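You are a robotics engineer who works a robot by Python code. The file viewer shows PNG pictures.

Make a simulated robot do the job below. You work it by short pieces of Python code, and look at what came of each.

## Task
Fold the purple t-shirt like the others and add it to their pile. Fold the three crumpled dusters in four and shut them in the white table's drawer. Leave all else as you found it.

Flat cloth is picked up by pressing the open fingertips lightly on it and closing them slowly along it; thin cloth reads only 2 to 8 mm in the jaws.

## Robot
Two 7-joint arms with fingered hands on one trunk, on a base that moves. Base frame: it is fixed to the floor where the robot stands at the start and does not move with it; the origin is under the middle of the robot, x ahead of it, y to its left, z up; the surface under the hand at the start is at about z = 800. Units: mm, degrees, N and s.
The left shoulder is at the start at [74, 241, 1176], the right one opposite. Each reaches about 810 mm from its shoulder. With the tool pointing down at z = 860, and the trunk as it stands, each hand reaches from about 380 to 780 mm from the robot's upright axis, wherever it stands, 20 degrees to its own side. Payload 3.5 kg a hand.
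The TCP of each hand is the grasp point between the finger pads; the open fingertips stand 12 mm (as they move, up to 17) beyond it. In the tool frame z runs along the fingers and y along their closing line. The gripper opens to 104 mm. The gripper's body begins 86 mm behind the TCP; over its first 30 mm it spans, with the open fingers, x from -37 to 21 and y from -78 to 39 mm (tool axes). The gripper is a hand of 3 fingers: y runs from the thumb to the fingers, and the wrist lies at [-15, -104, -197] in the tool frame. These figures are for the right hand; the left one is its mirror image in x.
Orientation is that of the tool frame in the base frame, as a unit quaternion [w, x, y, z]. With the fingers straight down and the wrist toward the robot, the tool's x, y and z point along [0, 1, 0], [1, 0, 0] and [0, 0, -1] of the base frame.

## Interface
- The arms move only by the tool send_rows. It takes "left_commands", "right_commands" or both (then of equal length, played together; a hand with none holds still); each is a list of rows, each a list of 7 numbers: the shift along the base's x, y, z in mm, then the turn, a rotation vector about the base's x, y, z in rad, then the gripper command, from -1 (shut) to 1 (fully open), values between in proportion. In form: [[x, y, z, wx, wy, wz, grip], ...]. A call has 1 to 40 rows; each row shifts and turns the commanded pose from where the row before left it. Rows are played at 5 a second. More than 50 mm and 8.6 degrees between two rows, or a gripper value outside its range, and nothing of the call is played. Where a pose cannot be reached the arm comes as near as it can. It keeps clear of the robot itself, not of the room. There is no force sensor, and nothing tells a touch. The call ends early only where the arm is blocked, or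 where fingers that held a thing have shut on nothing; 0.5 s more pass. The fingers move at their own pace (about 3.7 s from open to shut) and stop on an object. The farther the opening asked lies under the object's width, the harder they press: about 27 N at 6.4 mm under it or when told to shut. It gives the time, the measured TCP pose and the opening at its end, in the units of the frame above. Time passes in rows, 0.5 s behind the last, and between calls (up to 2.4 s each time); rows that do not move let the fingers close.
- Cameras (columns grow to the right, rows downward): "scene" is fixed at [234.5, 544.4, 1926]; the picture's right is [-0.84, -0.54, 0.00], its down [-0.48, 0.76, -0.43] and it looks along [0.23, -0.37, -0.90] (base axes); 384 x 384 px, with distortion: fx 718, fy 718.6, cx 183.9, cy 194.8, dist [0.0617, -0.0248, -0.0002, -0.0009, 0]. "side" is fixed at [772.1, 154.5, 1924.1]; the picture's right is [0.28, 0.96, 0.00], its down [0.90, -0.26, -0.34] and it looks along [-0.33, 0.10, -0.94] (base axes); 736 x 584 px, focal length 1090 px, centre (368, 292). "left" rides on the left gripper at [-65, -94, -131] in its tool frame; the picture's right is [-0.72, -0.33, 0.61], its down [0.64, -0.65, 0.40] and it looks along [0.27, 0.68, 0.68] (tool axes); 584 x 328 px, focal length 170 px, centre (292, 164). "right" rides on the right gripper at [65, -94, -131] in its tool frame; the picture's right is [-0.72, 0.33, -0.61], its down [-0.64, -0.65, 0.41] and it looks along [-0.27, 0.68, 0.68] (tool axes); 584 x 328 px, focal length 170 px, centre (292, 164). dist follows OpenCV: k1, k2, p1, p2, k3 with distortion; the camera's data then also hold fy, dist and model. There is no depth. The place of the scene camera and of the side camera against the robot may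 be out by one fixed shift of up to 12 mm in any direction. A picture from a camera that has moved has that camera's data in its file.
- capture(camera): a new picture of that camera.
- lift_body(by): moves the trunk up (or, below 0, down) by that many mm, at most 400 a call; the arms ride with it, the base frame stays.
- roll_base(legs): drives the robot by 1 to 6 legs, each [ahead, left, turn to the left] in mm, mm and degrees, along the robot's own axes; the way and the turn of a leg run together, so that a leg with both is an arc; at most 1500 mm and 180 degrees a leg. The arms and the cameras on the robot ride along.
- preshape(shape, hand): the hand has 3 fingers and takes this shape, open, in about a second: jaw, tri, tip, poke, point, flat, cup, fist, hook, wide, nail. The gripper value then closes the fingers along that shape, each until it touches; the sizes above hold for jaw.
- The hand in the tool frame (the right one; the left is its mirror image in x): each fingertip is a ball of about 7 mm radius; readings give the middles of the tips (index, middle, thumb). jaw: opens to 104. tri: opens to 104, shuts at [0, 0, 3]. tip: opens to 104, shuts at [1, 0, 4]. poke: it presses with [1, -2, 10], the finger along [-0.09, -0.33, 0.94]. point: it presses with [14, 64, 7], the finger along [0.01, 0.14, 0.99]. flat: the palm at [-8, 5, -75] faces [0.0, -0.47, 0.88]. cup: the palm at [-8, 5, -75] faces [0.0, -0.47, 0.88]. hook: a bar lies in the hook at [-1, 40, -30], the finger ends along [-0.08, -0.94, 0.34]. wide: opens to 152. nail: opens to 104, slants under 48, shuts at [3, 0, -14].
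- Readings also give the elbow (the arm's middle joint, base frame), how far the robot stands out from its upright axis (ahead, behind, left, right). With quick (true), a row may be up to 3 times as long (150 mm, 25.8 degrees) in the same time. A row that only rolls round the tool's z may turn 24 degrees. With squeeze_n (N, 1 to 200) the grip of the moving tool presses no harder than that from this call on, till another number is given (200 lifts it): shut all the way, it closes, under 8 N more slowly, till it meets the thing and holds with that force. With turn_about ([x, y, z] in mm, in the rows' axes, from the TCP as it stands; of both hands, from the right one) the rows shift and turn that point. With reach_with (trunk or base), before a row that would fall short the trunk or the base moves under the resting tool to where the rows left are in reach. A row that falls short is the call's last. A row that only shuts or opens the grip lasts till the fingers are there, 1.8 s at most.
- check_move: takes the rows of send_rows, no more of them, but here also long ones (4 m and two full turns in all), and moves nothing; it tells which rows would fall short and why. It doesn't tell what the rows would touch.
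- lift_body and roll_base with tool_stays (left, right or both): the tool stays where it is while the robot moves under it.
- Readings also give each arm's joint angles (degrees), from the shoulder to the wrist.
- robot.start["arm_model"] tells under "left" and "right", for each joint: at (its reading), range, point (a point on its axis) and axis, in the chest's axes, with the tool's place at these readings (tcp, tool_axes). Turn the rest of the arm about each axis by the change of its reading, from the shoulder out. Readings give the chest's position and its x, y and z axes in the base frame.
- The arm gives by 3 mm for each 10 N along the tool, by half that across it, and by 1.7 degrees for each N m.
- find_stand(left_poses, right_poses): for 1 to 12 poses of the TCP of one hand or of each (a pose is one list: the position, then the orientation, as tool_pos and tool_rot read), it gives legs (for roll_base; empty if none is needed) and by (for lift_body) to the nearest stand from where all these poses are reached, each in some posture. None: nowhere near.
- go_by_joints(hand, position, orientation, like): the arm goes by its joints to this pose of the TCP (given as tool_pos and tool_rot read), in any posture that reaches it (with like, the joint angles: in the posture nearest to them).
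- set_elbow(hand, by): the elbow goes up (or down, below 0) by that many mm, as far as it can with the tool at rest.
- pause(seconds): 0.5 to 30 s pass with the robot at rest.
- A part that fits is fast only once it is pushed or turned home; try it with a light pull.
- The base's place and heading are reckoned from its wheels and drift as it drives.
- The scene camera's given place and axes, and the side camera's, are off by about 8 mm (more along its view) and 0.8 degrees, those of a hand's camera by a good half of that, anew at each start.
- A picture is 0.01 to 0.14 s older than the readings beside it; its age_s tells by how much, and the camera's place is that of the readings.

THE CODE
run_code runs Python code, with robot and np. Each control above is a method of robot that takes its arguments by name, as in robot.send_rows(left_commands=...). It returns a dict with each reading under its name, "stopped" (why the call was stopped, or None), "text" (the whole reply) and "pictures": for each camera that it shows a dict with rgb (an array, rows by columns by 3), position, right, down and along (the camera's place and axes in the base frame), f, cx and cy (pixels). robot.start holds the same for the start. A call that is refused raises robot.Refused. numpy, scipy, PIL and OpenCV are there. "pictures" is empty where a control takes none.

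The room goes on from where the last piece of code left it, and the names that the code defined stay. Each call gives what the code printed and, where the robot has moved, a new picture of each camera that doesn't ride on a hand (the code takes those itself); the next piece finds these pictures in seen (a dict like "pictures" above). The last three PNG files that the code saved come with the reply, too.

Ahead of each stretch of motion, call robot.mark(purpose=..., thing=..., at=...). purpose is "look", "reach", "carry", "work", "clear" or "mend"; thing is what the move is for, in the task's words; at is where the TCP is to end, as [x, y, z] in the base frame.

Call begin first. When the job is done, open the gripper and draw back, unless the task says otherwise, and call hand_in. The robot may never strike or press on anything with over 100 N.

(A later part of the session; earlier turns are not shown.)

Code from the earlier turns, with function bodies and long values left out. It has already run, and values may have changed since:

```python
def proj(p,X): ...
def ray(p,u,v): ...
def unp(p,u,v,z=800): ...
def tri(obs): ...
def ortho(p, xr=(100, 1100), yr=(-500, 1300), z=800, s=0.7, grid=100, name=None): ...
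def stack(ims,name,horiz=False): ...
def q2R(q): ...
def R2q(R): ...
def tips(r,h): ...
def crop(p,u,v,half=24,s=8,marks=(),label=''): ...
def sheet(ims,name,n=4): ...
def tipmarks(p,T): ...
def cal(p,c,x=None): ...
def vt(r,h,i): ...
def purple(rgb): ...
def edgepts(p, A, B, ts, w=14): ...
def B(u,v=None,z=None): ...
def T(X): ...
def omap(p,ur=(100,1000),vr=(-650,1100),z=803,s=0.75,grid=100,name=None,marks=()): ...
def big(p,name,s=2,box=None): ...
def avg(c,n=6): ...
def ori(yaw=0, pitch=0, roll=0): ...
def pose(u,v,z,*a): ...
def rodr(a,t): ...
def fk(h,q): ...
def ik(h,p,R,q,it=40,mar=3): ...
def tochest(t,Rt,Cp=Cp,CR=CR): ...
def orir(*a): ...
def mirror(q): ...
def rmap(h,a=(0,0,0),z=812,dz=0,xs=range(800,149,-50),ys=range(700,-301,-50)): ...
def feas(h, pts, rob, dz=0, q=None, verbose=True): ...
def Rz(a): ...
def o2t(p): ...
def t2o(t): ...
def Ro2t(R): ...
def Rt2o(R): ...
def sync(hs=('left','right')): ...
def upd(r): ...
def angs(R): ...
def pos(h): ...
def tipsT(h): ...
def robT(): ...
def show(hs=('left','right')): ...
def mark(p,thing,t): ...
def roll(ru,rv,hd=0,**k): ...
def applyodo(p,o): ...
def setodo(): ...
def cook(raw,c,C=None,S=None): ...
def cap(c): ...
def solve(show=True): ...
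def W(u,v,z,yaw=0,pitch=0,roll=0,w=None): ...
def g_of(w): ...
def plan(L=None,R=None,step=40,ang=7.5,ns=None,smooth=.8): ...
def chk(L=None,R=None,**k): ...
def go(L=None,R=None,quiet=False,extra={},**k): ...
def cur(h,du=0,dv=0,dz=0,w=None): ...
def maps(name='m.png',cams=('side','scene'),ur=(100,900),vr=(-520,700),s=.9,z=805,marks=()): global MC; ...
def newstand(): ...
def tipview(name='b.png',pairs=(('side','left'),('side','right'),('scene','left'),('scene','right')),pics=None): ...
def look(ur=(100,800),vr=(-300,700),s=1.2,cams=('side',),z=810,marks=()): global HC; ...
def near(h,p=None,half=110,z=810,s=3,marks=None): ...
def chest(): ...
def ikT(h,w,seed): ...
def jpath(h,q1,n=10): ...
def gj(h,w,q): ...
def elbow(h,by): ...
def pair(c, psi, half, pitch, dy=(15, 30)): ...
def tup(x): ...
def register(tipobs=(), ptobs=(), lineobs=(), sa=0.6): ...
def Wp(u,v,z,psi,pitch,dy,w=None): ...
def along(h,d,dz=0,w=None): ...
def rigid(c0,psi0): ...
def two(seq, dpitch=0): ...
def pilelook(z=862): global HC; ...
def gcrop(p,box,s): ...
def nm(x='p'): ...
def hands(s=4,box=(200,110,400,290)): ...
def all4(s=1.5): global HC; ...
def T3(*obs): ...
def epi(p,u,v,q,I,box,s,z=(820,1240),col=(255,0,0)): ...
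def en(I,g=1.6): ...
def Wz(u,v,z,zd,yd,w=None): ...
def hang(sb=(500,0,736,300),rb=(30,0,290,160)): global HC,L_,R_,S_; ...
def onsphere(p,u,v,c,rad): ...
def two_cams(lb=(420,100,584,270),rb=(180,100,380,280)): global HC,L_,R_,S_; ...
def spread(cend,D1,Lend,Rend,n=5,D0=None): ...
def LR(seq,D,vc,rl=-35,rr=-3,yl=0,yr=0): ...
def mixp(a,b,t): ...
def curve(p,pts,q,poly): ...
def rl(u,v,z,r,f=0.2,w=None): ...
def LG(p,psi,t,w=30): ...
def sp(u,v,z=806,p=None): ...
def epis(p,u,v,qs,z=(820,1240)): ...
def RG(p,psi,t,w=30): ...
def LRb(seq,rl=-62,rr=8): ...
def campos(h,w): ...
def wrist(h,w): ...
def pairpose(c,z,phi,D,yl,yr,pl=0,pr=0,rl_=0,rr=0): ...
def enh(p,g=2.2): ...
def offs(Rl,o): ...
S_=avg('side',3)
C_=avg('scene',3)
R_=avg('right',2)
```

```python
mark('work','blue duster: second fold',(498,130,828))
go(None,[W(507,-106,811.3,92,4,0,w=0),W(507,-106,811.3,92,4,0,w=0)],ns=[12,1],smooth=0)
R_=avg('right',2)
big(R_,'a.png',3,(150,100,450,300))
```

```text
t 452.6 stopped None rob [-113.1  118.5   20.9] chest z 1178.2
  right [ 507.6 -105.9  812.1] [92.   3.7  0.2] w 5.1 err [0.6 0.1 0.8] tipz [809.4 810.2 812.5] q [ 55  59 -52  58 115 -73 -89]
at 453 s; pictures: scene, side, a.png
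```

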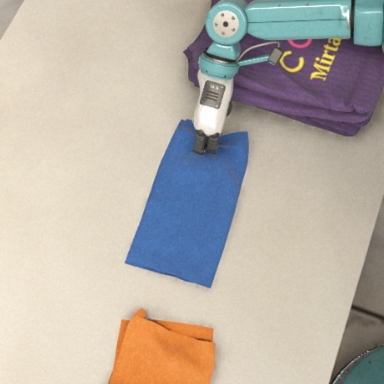

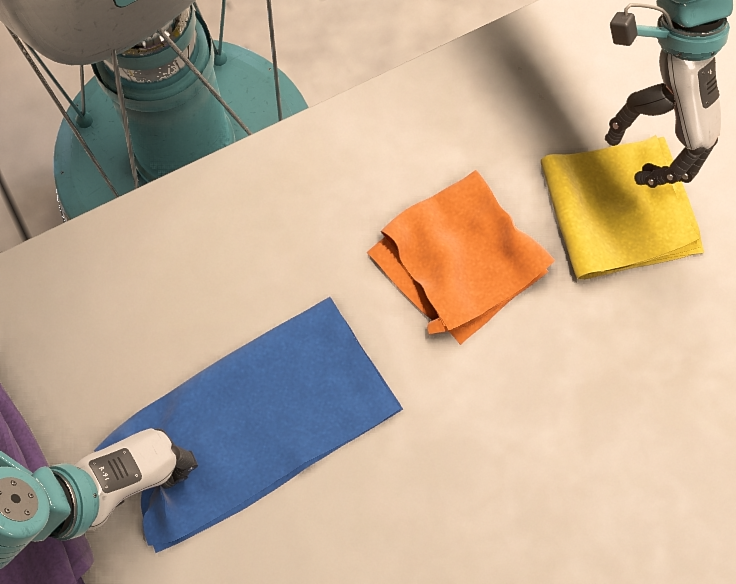

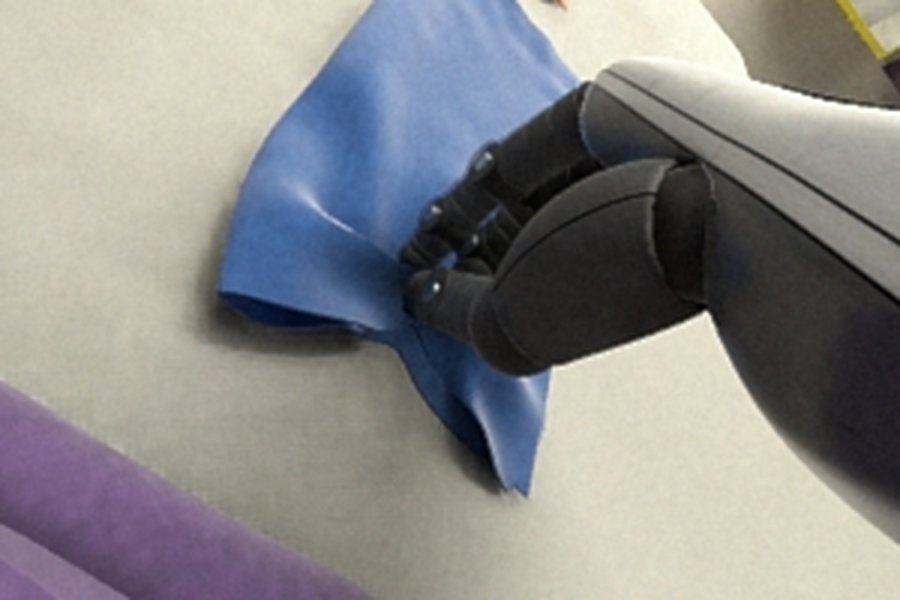

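```python
S_=avg('side',2)
a=T(unp(S_,330,297,805)); b=T(unp(S_,402,409,805)); print(a,b)
Rw=[W(507,-92,848,92,2,0,w=0),W(506,-52,892,92,-3,0,w=0),W(504,-2,907,92,-9,0,w=0)]
go(None,Rw,ns=[3,3,3])
R_=avg('right',2)
big(R_,'a.png',2.5,(100,60,480,328))
```

```text
[416.53260608 138.12436446 805.        ] [562.3134337  147.05792524 805.        ]
t 456.1 stopped None rob [-113.1  118.5   20.9] chest z 1178.0
  right [504.6  -2.7 906.6] [92.  -8.8  0.1] w 1.0 err [ 0.6 -0.7 -0.4] tipz [901.7 902.8 905.6] q [ 72  55 -60  79  96 -78 -53]
at 456 s; pictures: scene, side, a.png
```

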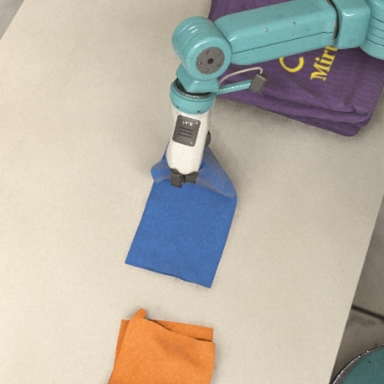

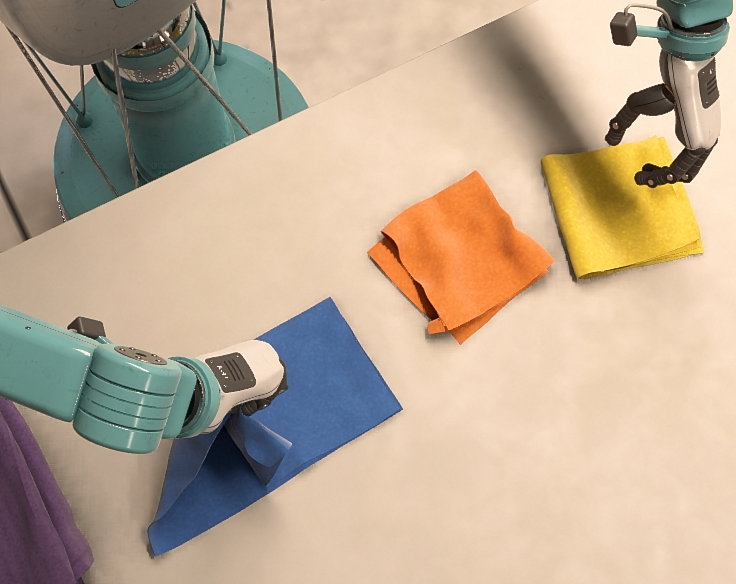

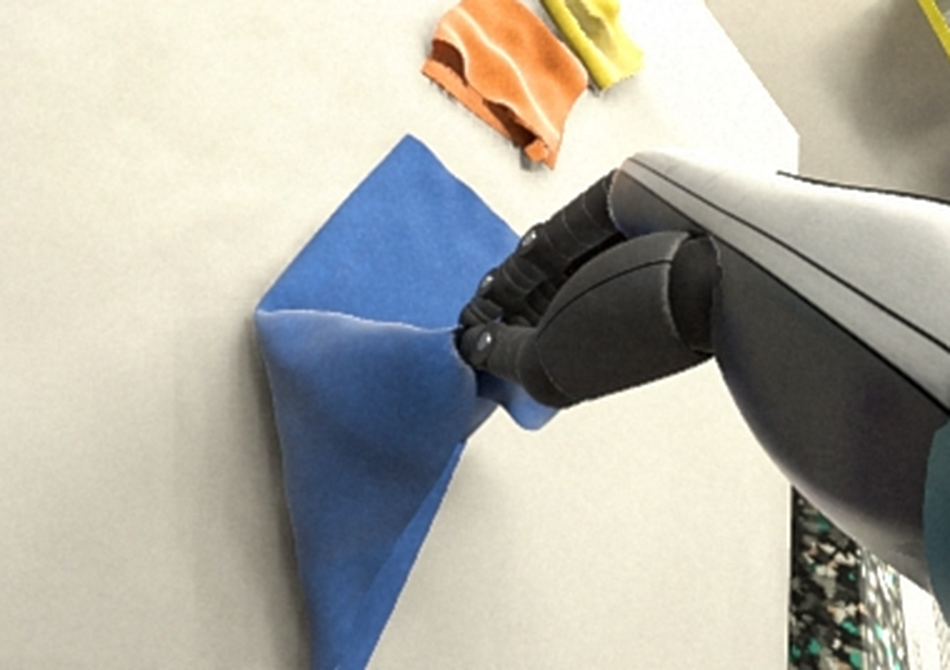

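```python
S_=avg('side',3); C_=avg('scene',3); R_=avg('right',3); L_=avg('left',3)
stack([gcrop(S_,(100,280,420,580),3), gcrop(C_,(100,100,260,300),4.5)],'a.png',horiz=True)
stack([gcrop(R_,(0,0,584,328),2), gcrop(L_,(0,0,584,328),2)],'b.png')
```

```text
at 457 s; pictures: a.png, b.png
```

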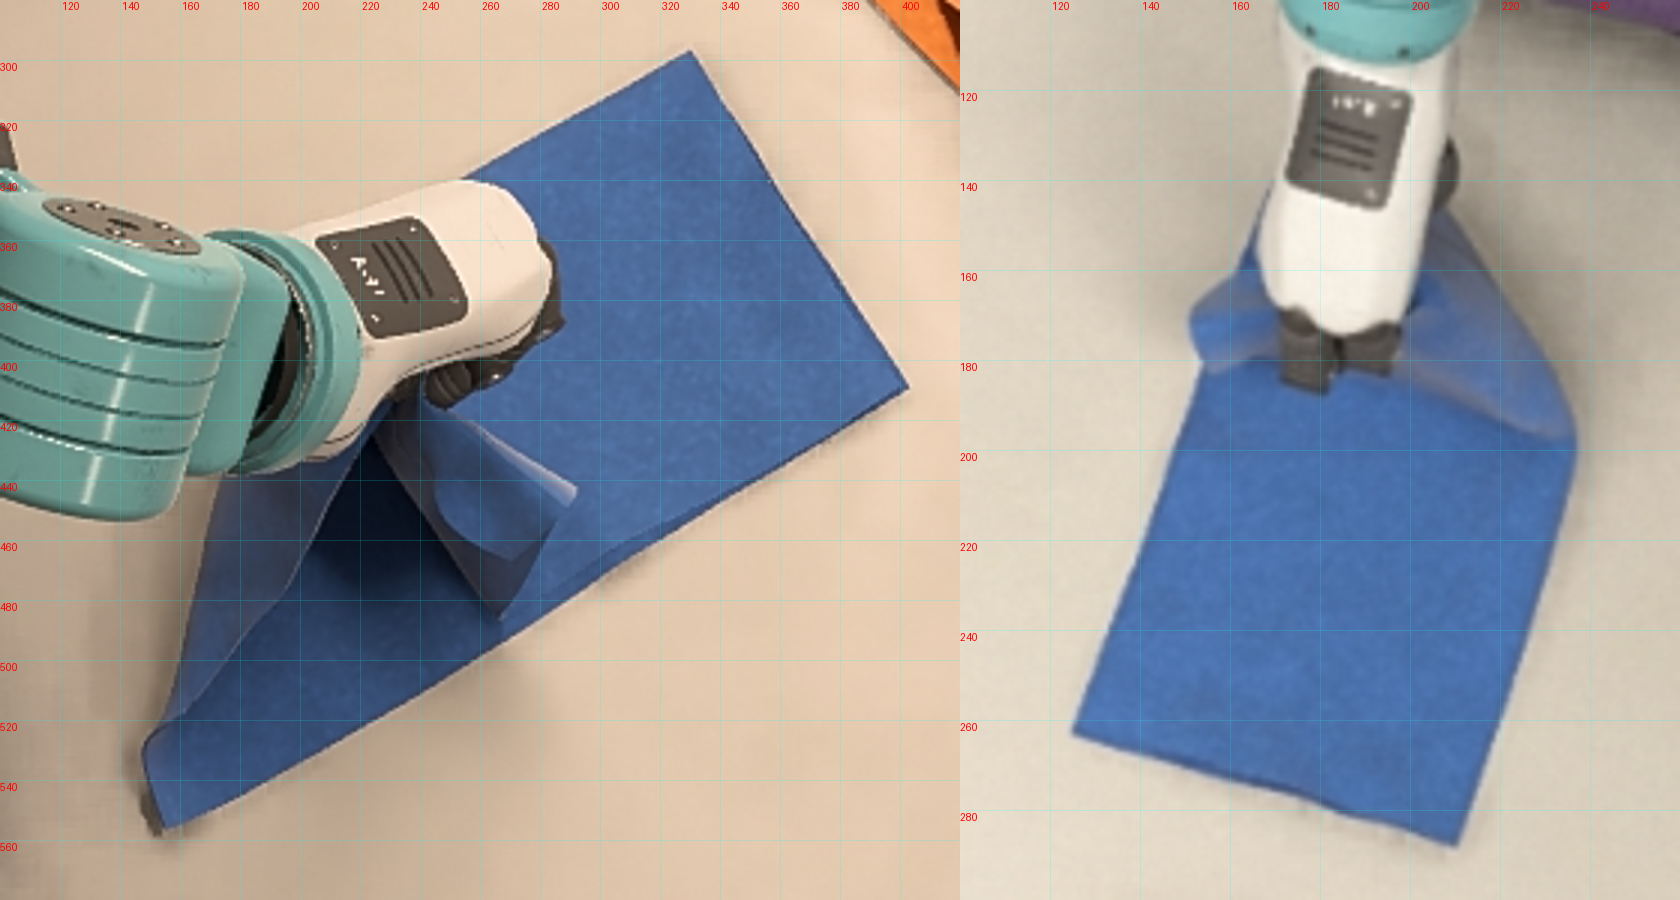

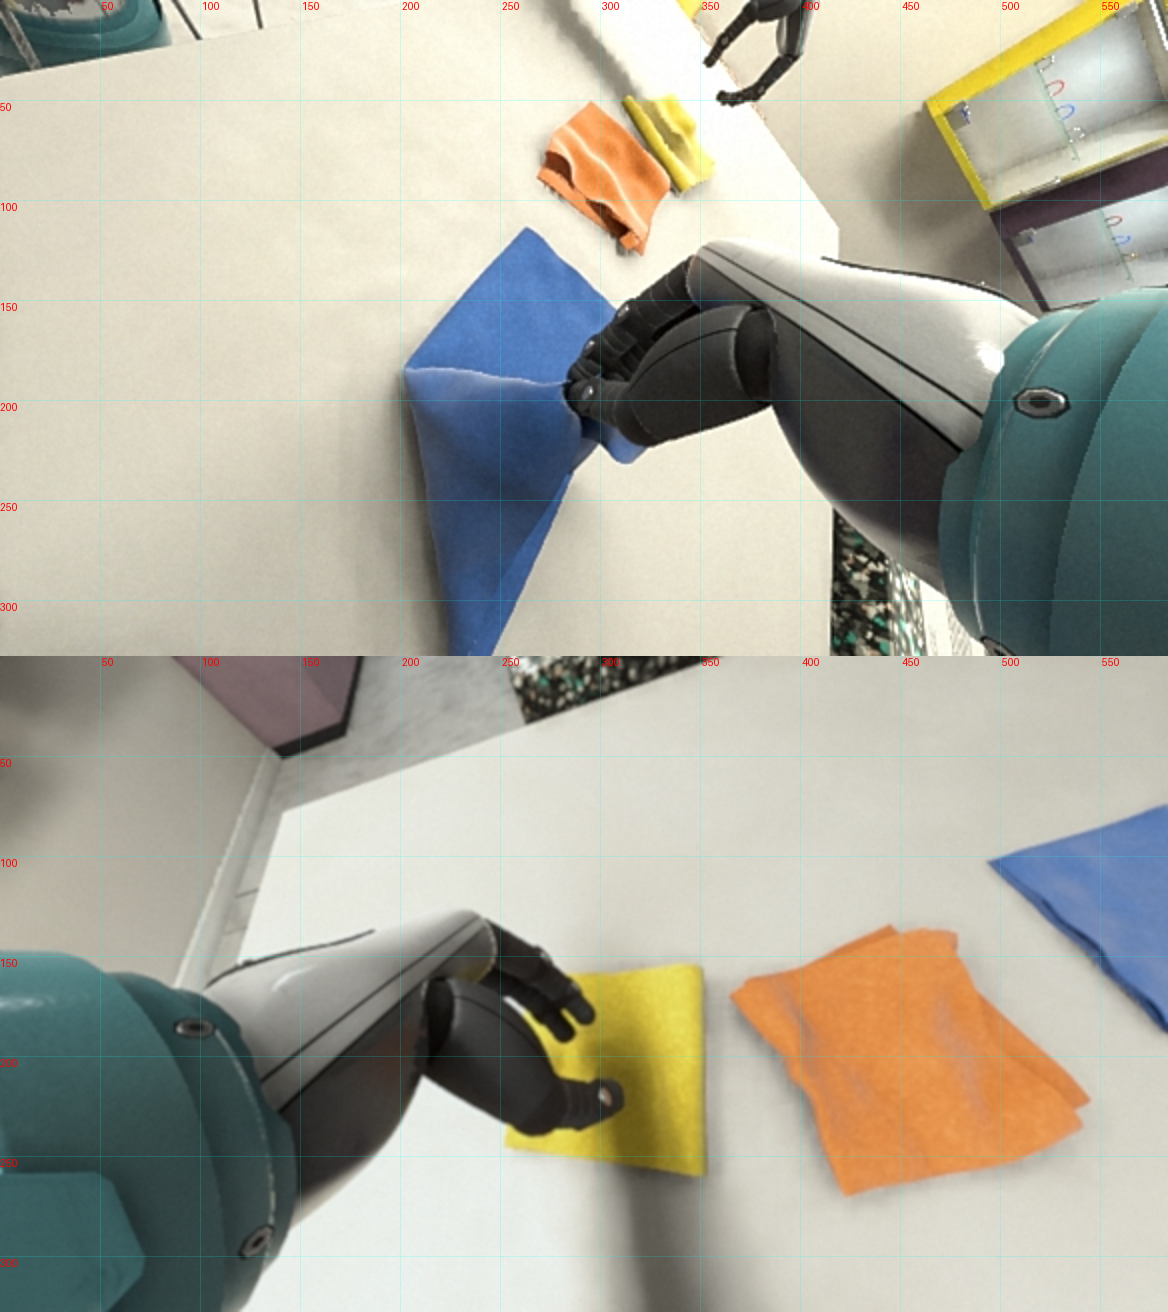

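```python
mark('mend','blue duster: lay the slipped edge back',(508,-122,822))
Rw=[W(506,-55,888,92,-3,0,w=0),W(509,-100,846,92,3,0,w=0),W(510,-118,822,92,6,0,w=0)]
go(None,Rw,ns=[3,3,3])
S_=avg('side',2);R_=avg('right',2)
big(R_,'a.png',2.5,(100,60,480,328))
```

```text
t 459.3 stopped None rob [-113.1  118.5   20.9] chest z 1178.0
  right [ 510.6 -118.8  820.8] [91.9  6.  -0.2] w 1.0 err [ 0.6 -0.8 -1.2] tipz [817.3 818.4 819.2] q [ 55  60 -50  55 117 -76 -92]
at 459 s; pictures: scene, side, a.png
```

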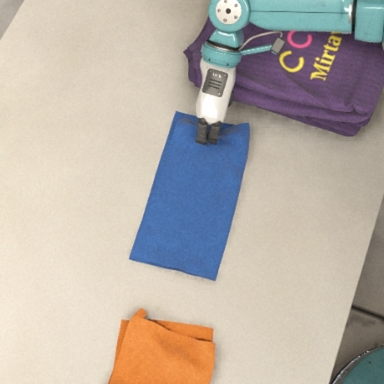

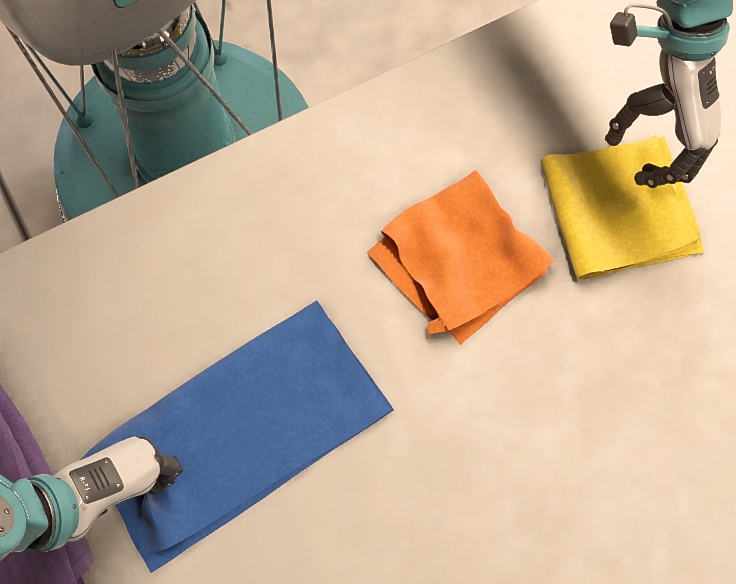

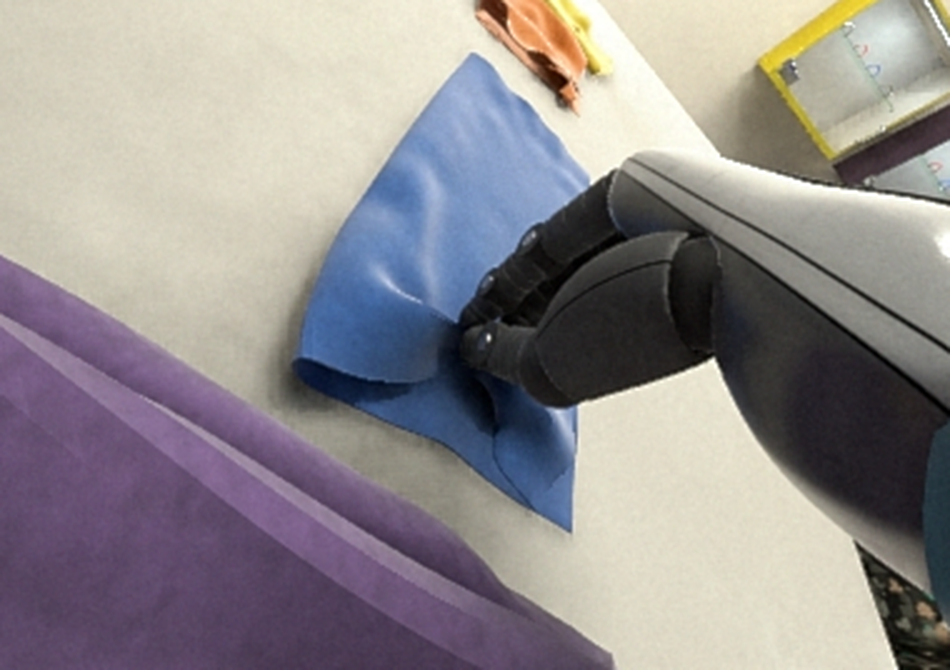

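```python
go(None,[W(511,-118,815.5,92,1.3,0,w=50),W(511,-120,835,92,1.3,0,w=52)],ns=[10,2],smooth=0)
S_=avg('side',2);R_=avg('right',2);C_=avg('scene',2)
stack([gcrop(R_,(150,100,400,328),4)],'a.png')
a=omap(R_,(380,640),(-220,160),805,2.5,50); b=omap(S_,(380,640),(-220,160),805,2.5,50)
stack([a,b],'b.png')
```

```text
t 462.2 stopped None rob [-113.1  118.5   20.9] chest z 1178.8
  right [ 511.8 -120.9  834.3] [91.8  1.2 -0. ] w 50.9 err [ 0.8 -0.9 -0.7] tipz [830.3 831.5 830.9] q [ 58  62 -54  60 113 -75 -86]
at 462 s; pictures: scene, side, a.png, b.png
```

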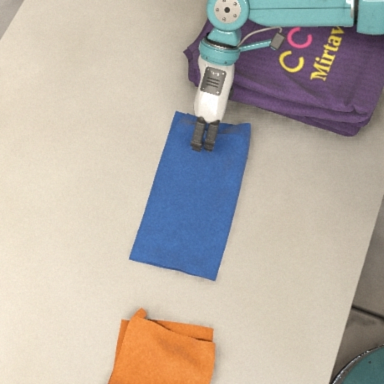

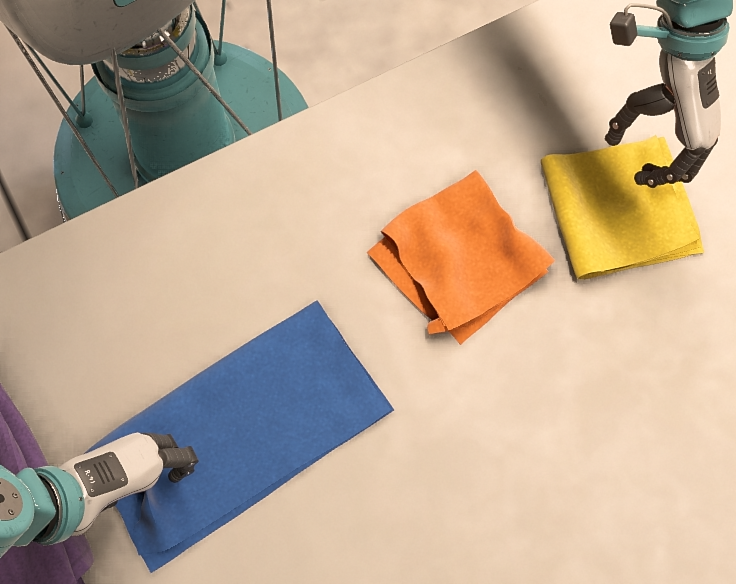

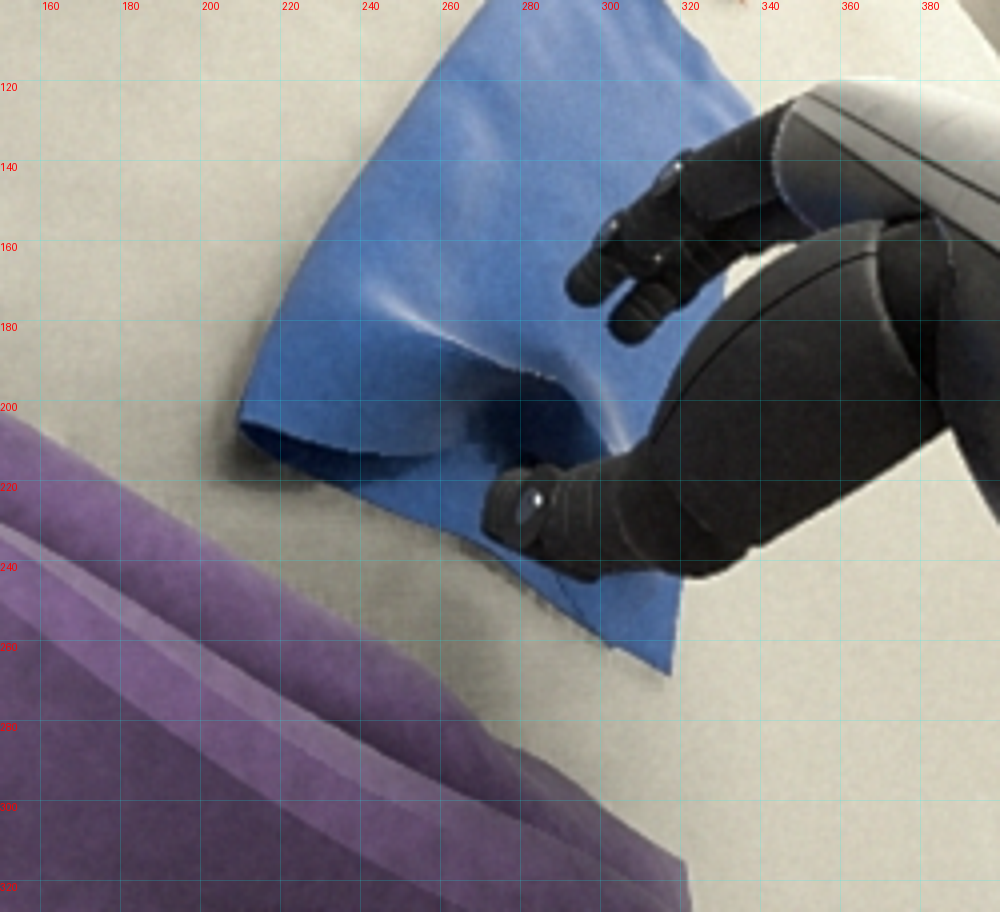

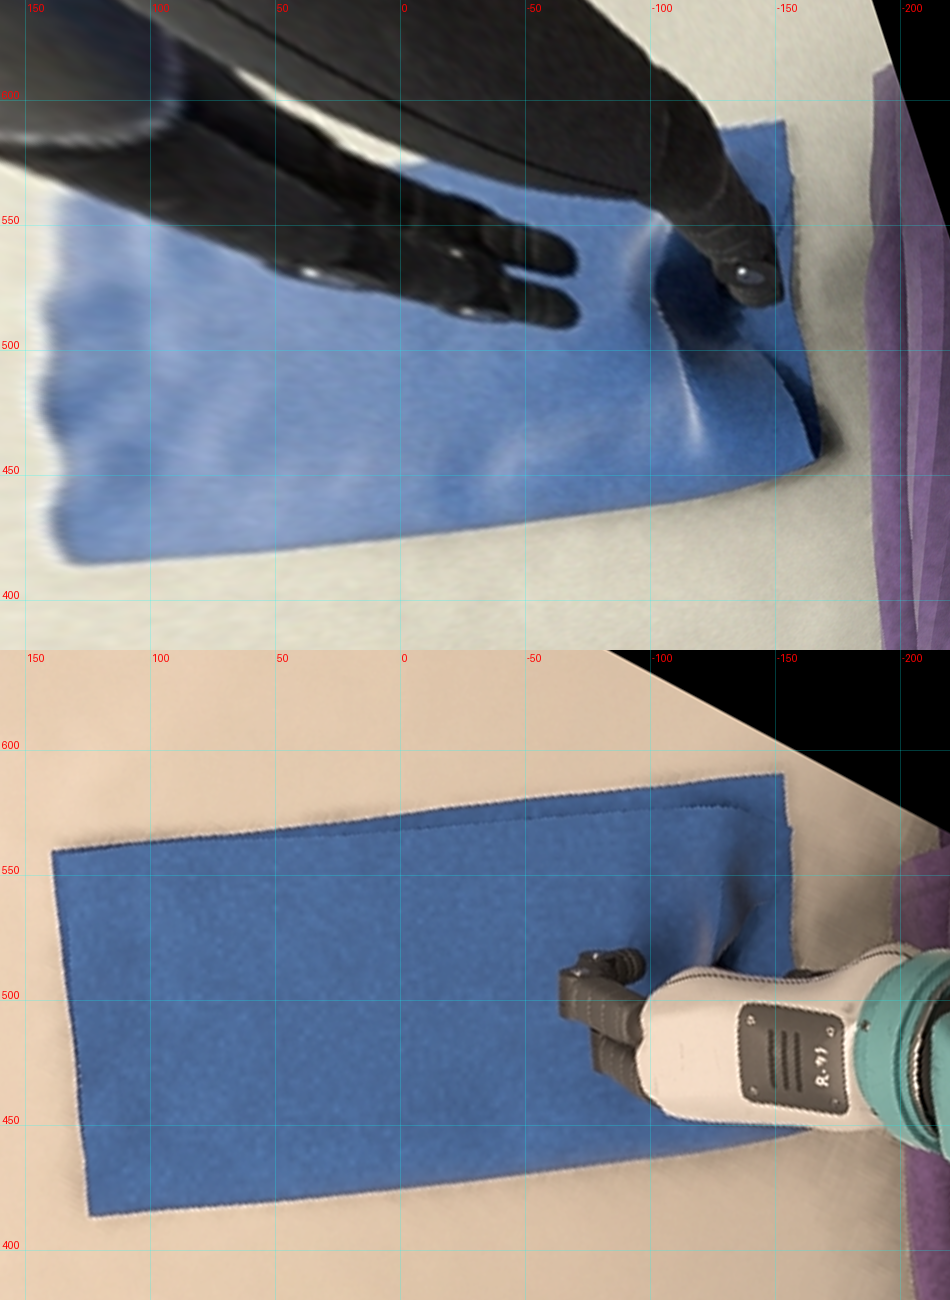

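```python
mark('mend','blue duster: pinch both layers of the right edge',(512,-101,812))
go(None,[W(514,-120,824,96,1.8,0,w=46),W(514,-120,810.3,96,1.8,0,w=46)],ns=[2,3])
R_=avg('right',2); a=gcrop(R_,(190,130,370,290),4)
print(tipsT('right'))
a.save('a.png')
```

```text
t 463.4 stopped None rob [-113.1  118.5   20.9] chest z 1179.0
  right [ 514.6 -120.7  813.5] [96.   1.7 -0. ] w 46.7 err [ 0.6 -0.7  3.2] tipz [810.1 810.7 810.4] q [ 59  56 -54  51 112 -78 -94]
[[ 506.0142989   -90.37836344  810.13209546]
 [ 522.85978335  -89.94321102  810.70680921]
 [ 517.76242801 -151.82527966  810.3510705 ]]
at 463 s; pictures: scene, side, a.png
```

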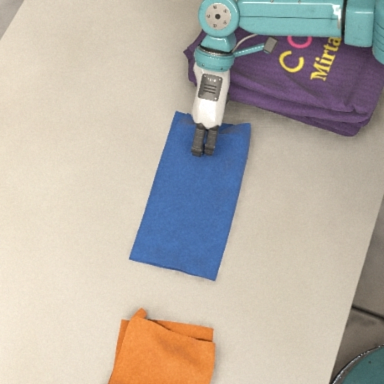

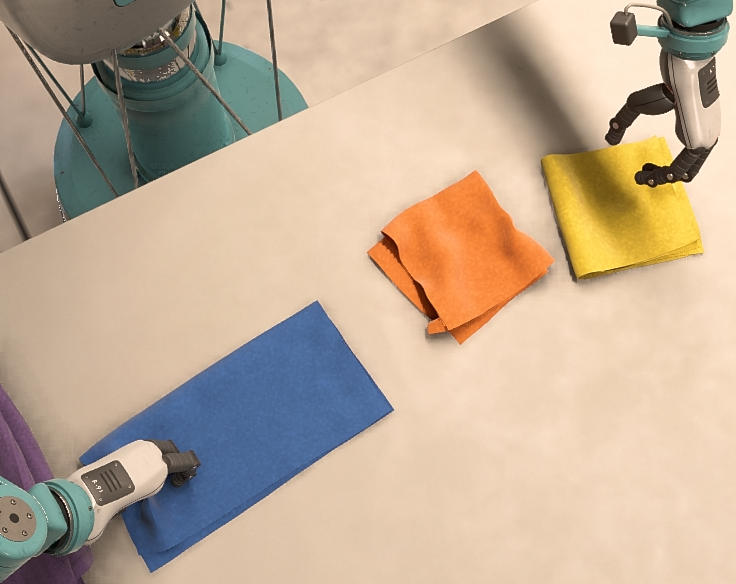

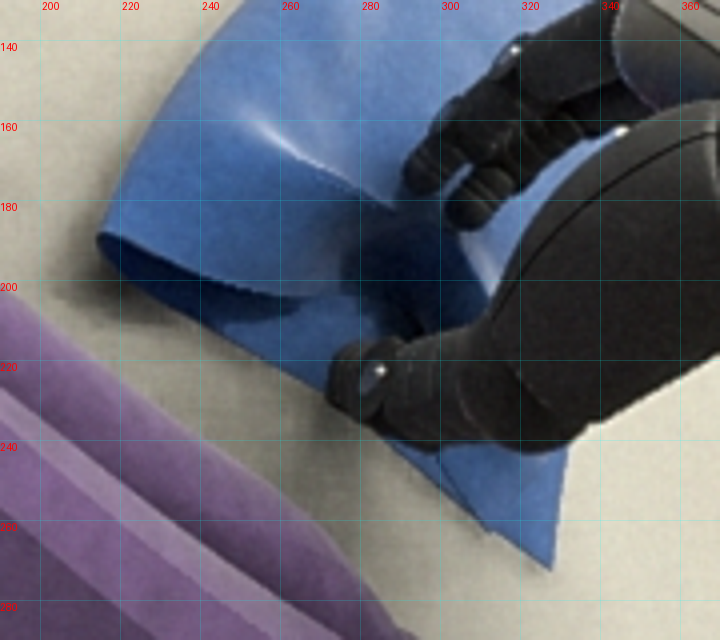

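```python
go(None,[W(514,-120,810,96,3.6,0,w=46),W(513,-110,809.8,96,5.5,0,w=23),W(512,-100,809.8,96,9,0,w=0),W(512,-100,809.8,96,9,0,w=0)],ns=[1,7,7,1],smooth=0)
R_=avg('right',2); a=gcrop(R_,(190,130,370,290),4)
print(tipsT('right'))
a.save('a.png')
```

```text
t 466.7 stopped None rob [-113.1  118.5   20.9] chest z 1178.9
  right [ 513.4 -101.   811.4] [95.8  8.9 -0. ] w 9.0 err [ 1.4 -1.   1.6] tipz [809.4 810.8 810.5] q [ 57  54 -51  46 117 -80 -98]
[[ 511.54124658  -91.55343479  809.37192485]
 [ 523.43293045  -90.87986866  810.81558802]
 [ 516.29199819 -105.70225301  810.5257456 ]]
at 467 s; pictures: scene, side, a.png
```

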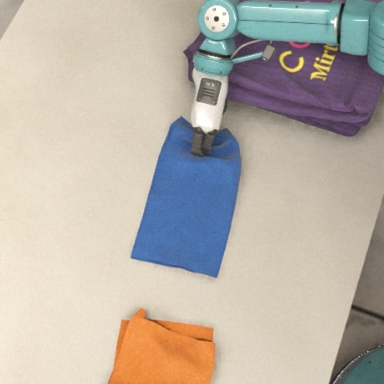

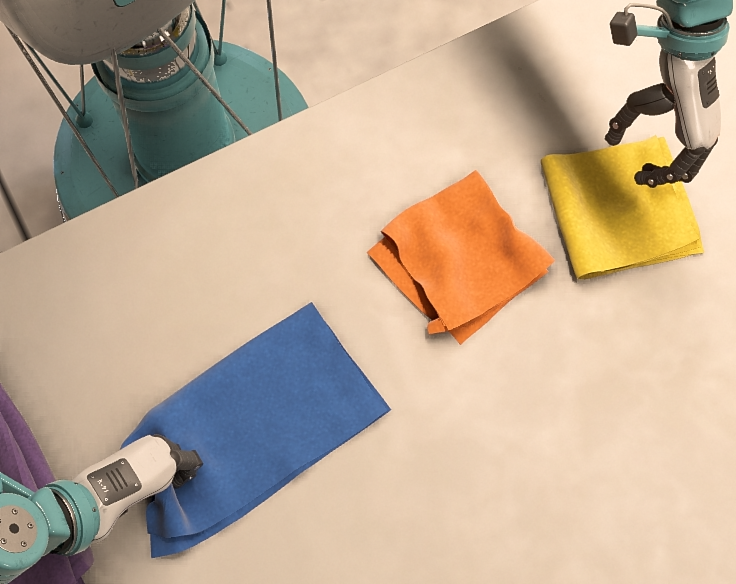

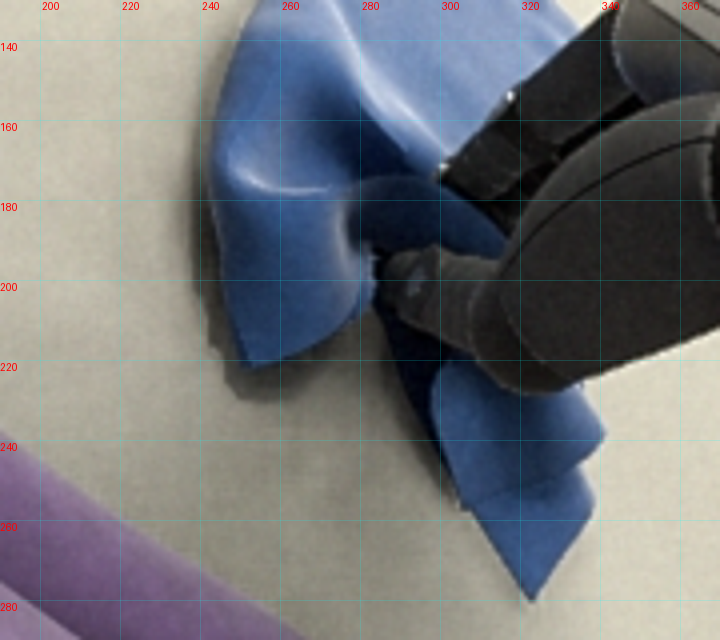

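```python
S_=avg('side',2)
a=T(unp(S_,312,302,805)); b=T(unp(S_,391,409,805)); print(a,b)
mark('work','blue duster: second fold',(492,66,828))
Rw=[W(511,-90,846,96,5,0,w=0),W(507,-55,882,97,-2,0,w=0),W(502,-12,892,97,-9,0,w=0)]
go(None,Rw,ns=[3,3,3])
R_=avg('right',2)
big(R_,'a.png',2.5,(100,60,480,328))
```

```text
[412.39707107 118.30662952 805.        ] [556.87202387 136.92557557 805.        ]
t 469.0 stopped None rob [-113.1  118.5   20.9] chest z 1178.0
  right [504.  -12.5 891.5] [96.9 -8.9  0.1] w 6.1 err [ 2.  -0.5 -0.5] tipz [887.9 888.3 890.7] q [ 71  54 -60  76  98 -79 -61]
at 469 s; pictures: scene, side, a.png
```

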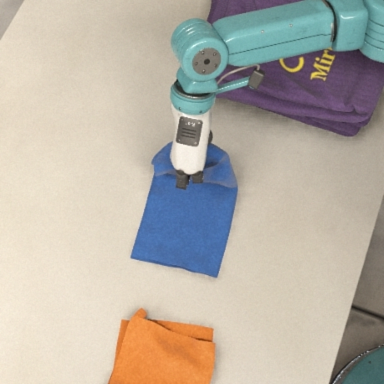

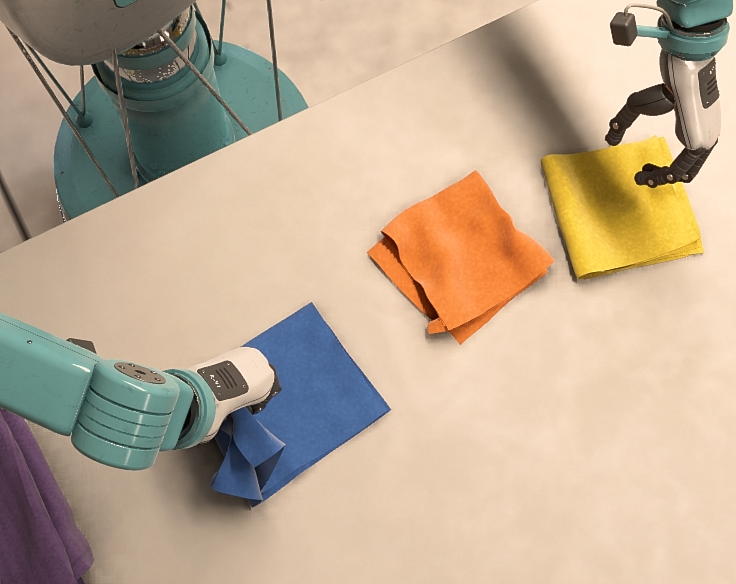

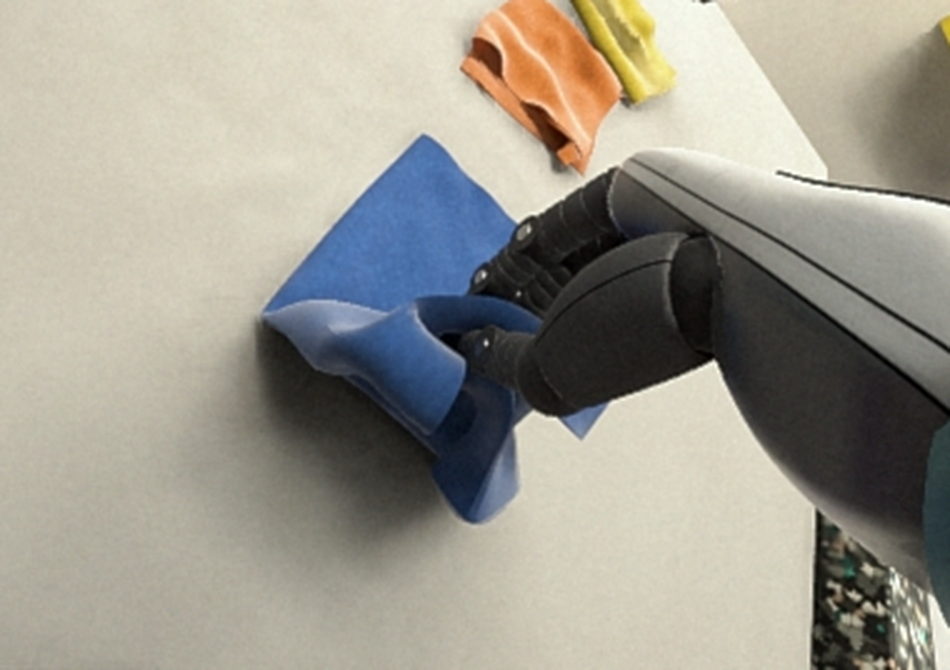

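```python
Rw=[W(496,35,880,97,-15,0,w=0),W(492,64,854,97,-22,0,w=0),W(490,74,832,97,-28,0,w=0)]
go(None,Rw,ns=[3,3,3])
R_=avg('right',2);S_=avg('side',2);C_=avg('scene',2)
a=omap(R_,(380,640),(-100,200),808,2.5,50); b=omap(S_,(380,640),(-100,200),808,2.5,50)
stack([a,b],'b.png',horiz=True)
stack([gcrop(R_,(150,100,400,328),4)],'a.png')
```

```text
t 471.8 stopped None rob [-113.1  118.5   20.9] chest z 1178.0
  right [490.8  73.6 831.3] [ 97.  -28.1   0.2] w 5.8 err [ 0.8 -0.4 -0.7] tipz [826.1 825.4 832.4] q [ 75  35 -72  71  76 -81 -43]
at 472 s; pictures: scene, side, b.png, a.png
```

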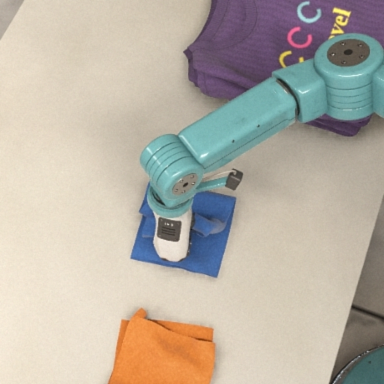

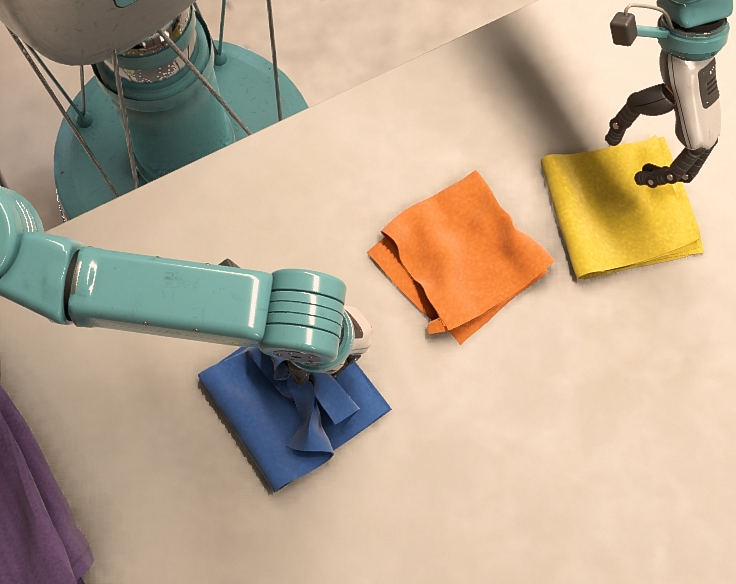

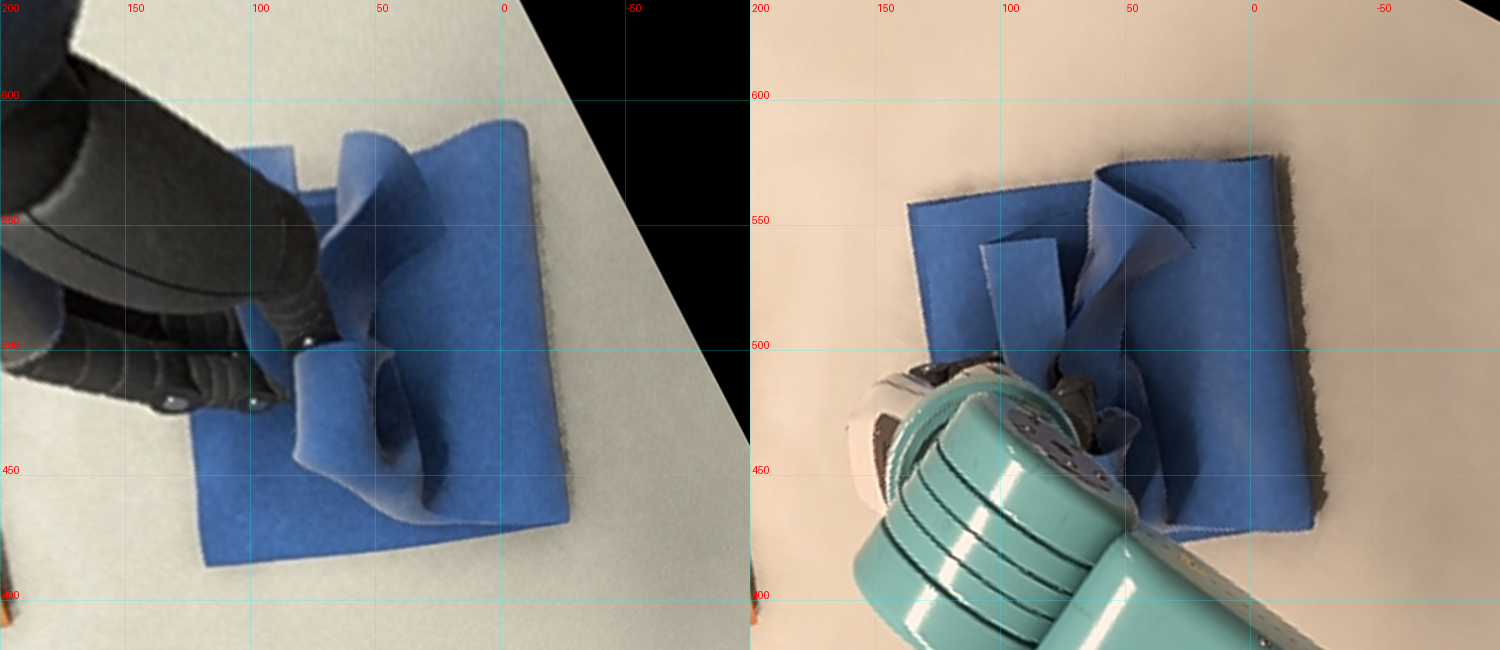

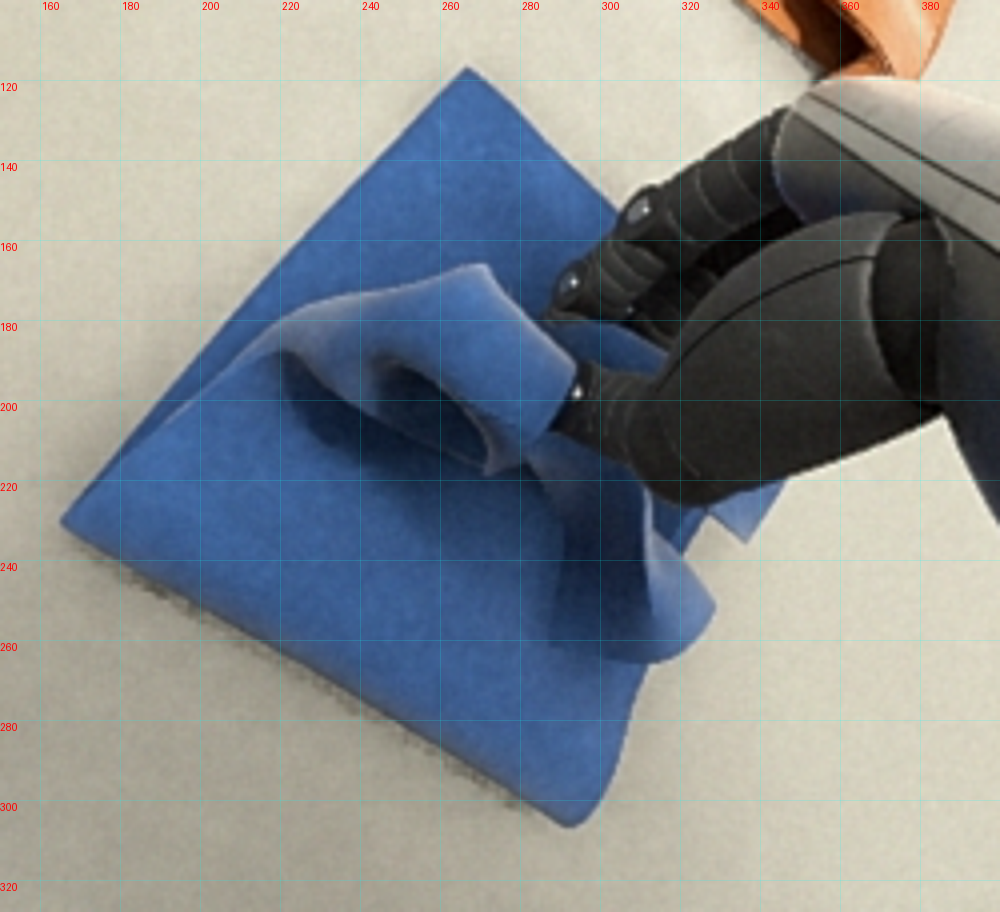

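```python
mark('work','blue duster: lay the folded end flat',(486,120,826))
go(None,[W(488,92,830,97,-8,0,w=40)],ns=[8],smooth=0)
R_=avg('right',2);S_=avg('side',2)
stack([gcrop(R_,(150,100,400,328),4)],'a.png')
```

```text
t 473.9 stopped None rob [-113.1  118.5   20.9] chest z 1178.4
  right [489.8  90.4 829.7] [96.9 -8.2  0.1] w 37.1 err [ 1.9 -1.5 -0.3] tipz [822.7 822.6 830.4] q [ 68  41 -64  73  90 -70 -54]
at 474 s; pictures: scene, side, a.png
```

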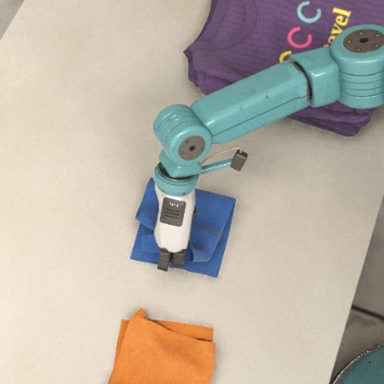

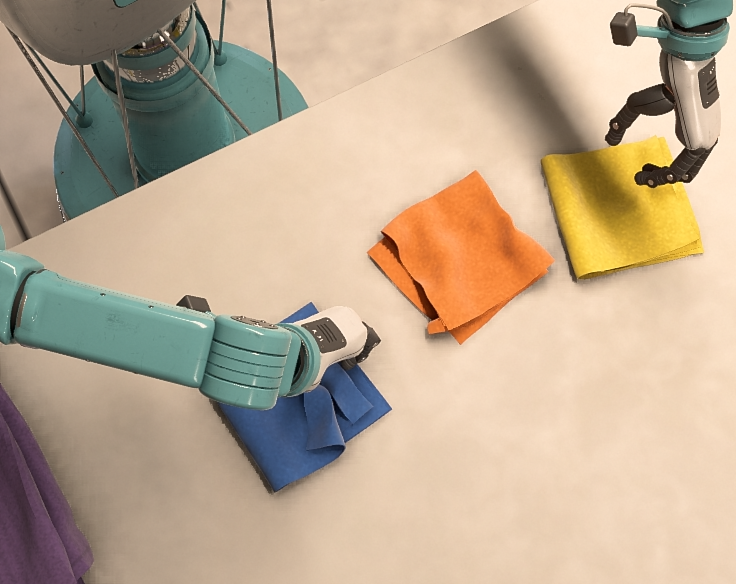

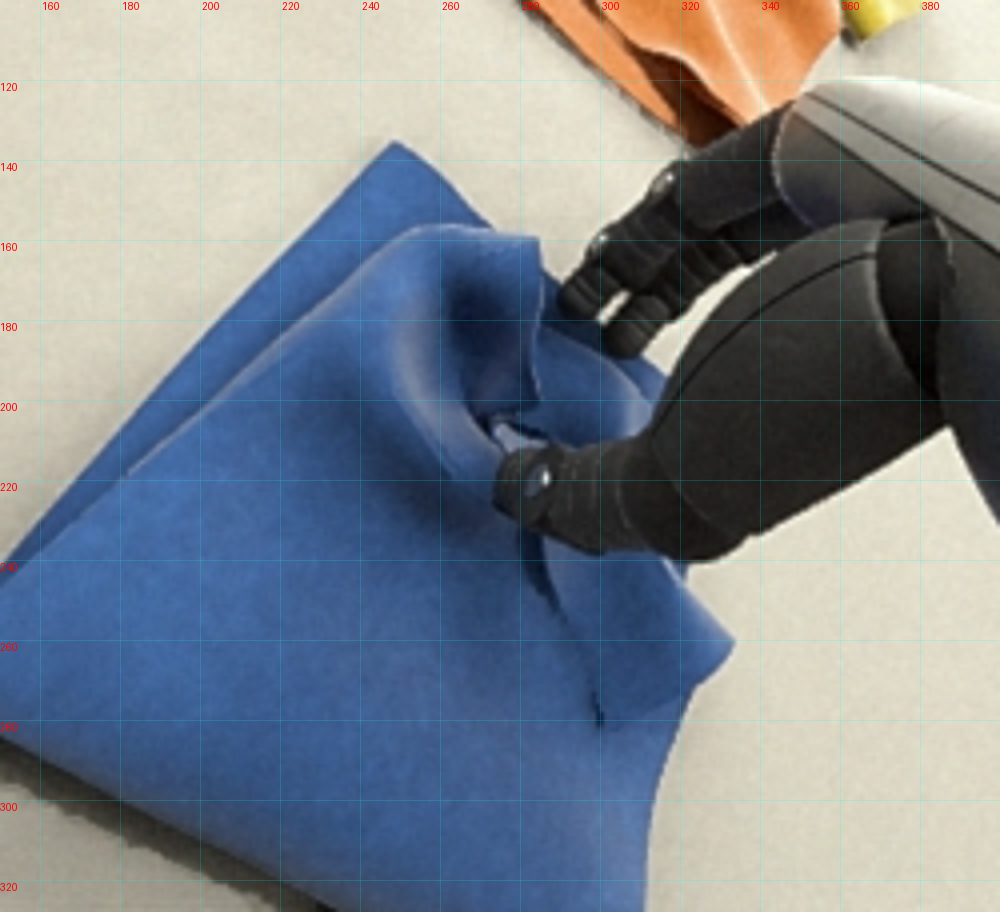

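```python
R_=avg('right',3);S_=avg('side',3);C_=avg('scene',3);L_=avg('left',3)
stack([gcrop(enh(S_,1.5),(250,330,410,500),5),gcrop(enh(C_,1.3),(120,170,250,290),7)],'a.png',horiz=True)
stack([gcrop(enh(L_,1.3),(440,60,584,260),5)],'b.png')
print(tipsT('right'))
```

```text
[[479.33870355 114.507148   822.73860045]
 [498.46294409 117.11850616 822.55358161]
 [492.8600926   63.12768731 830.44658704]]
at 474 s; pictures: a.png, b.png
```

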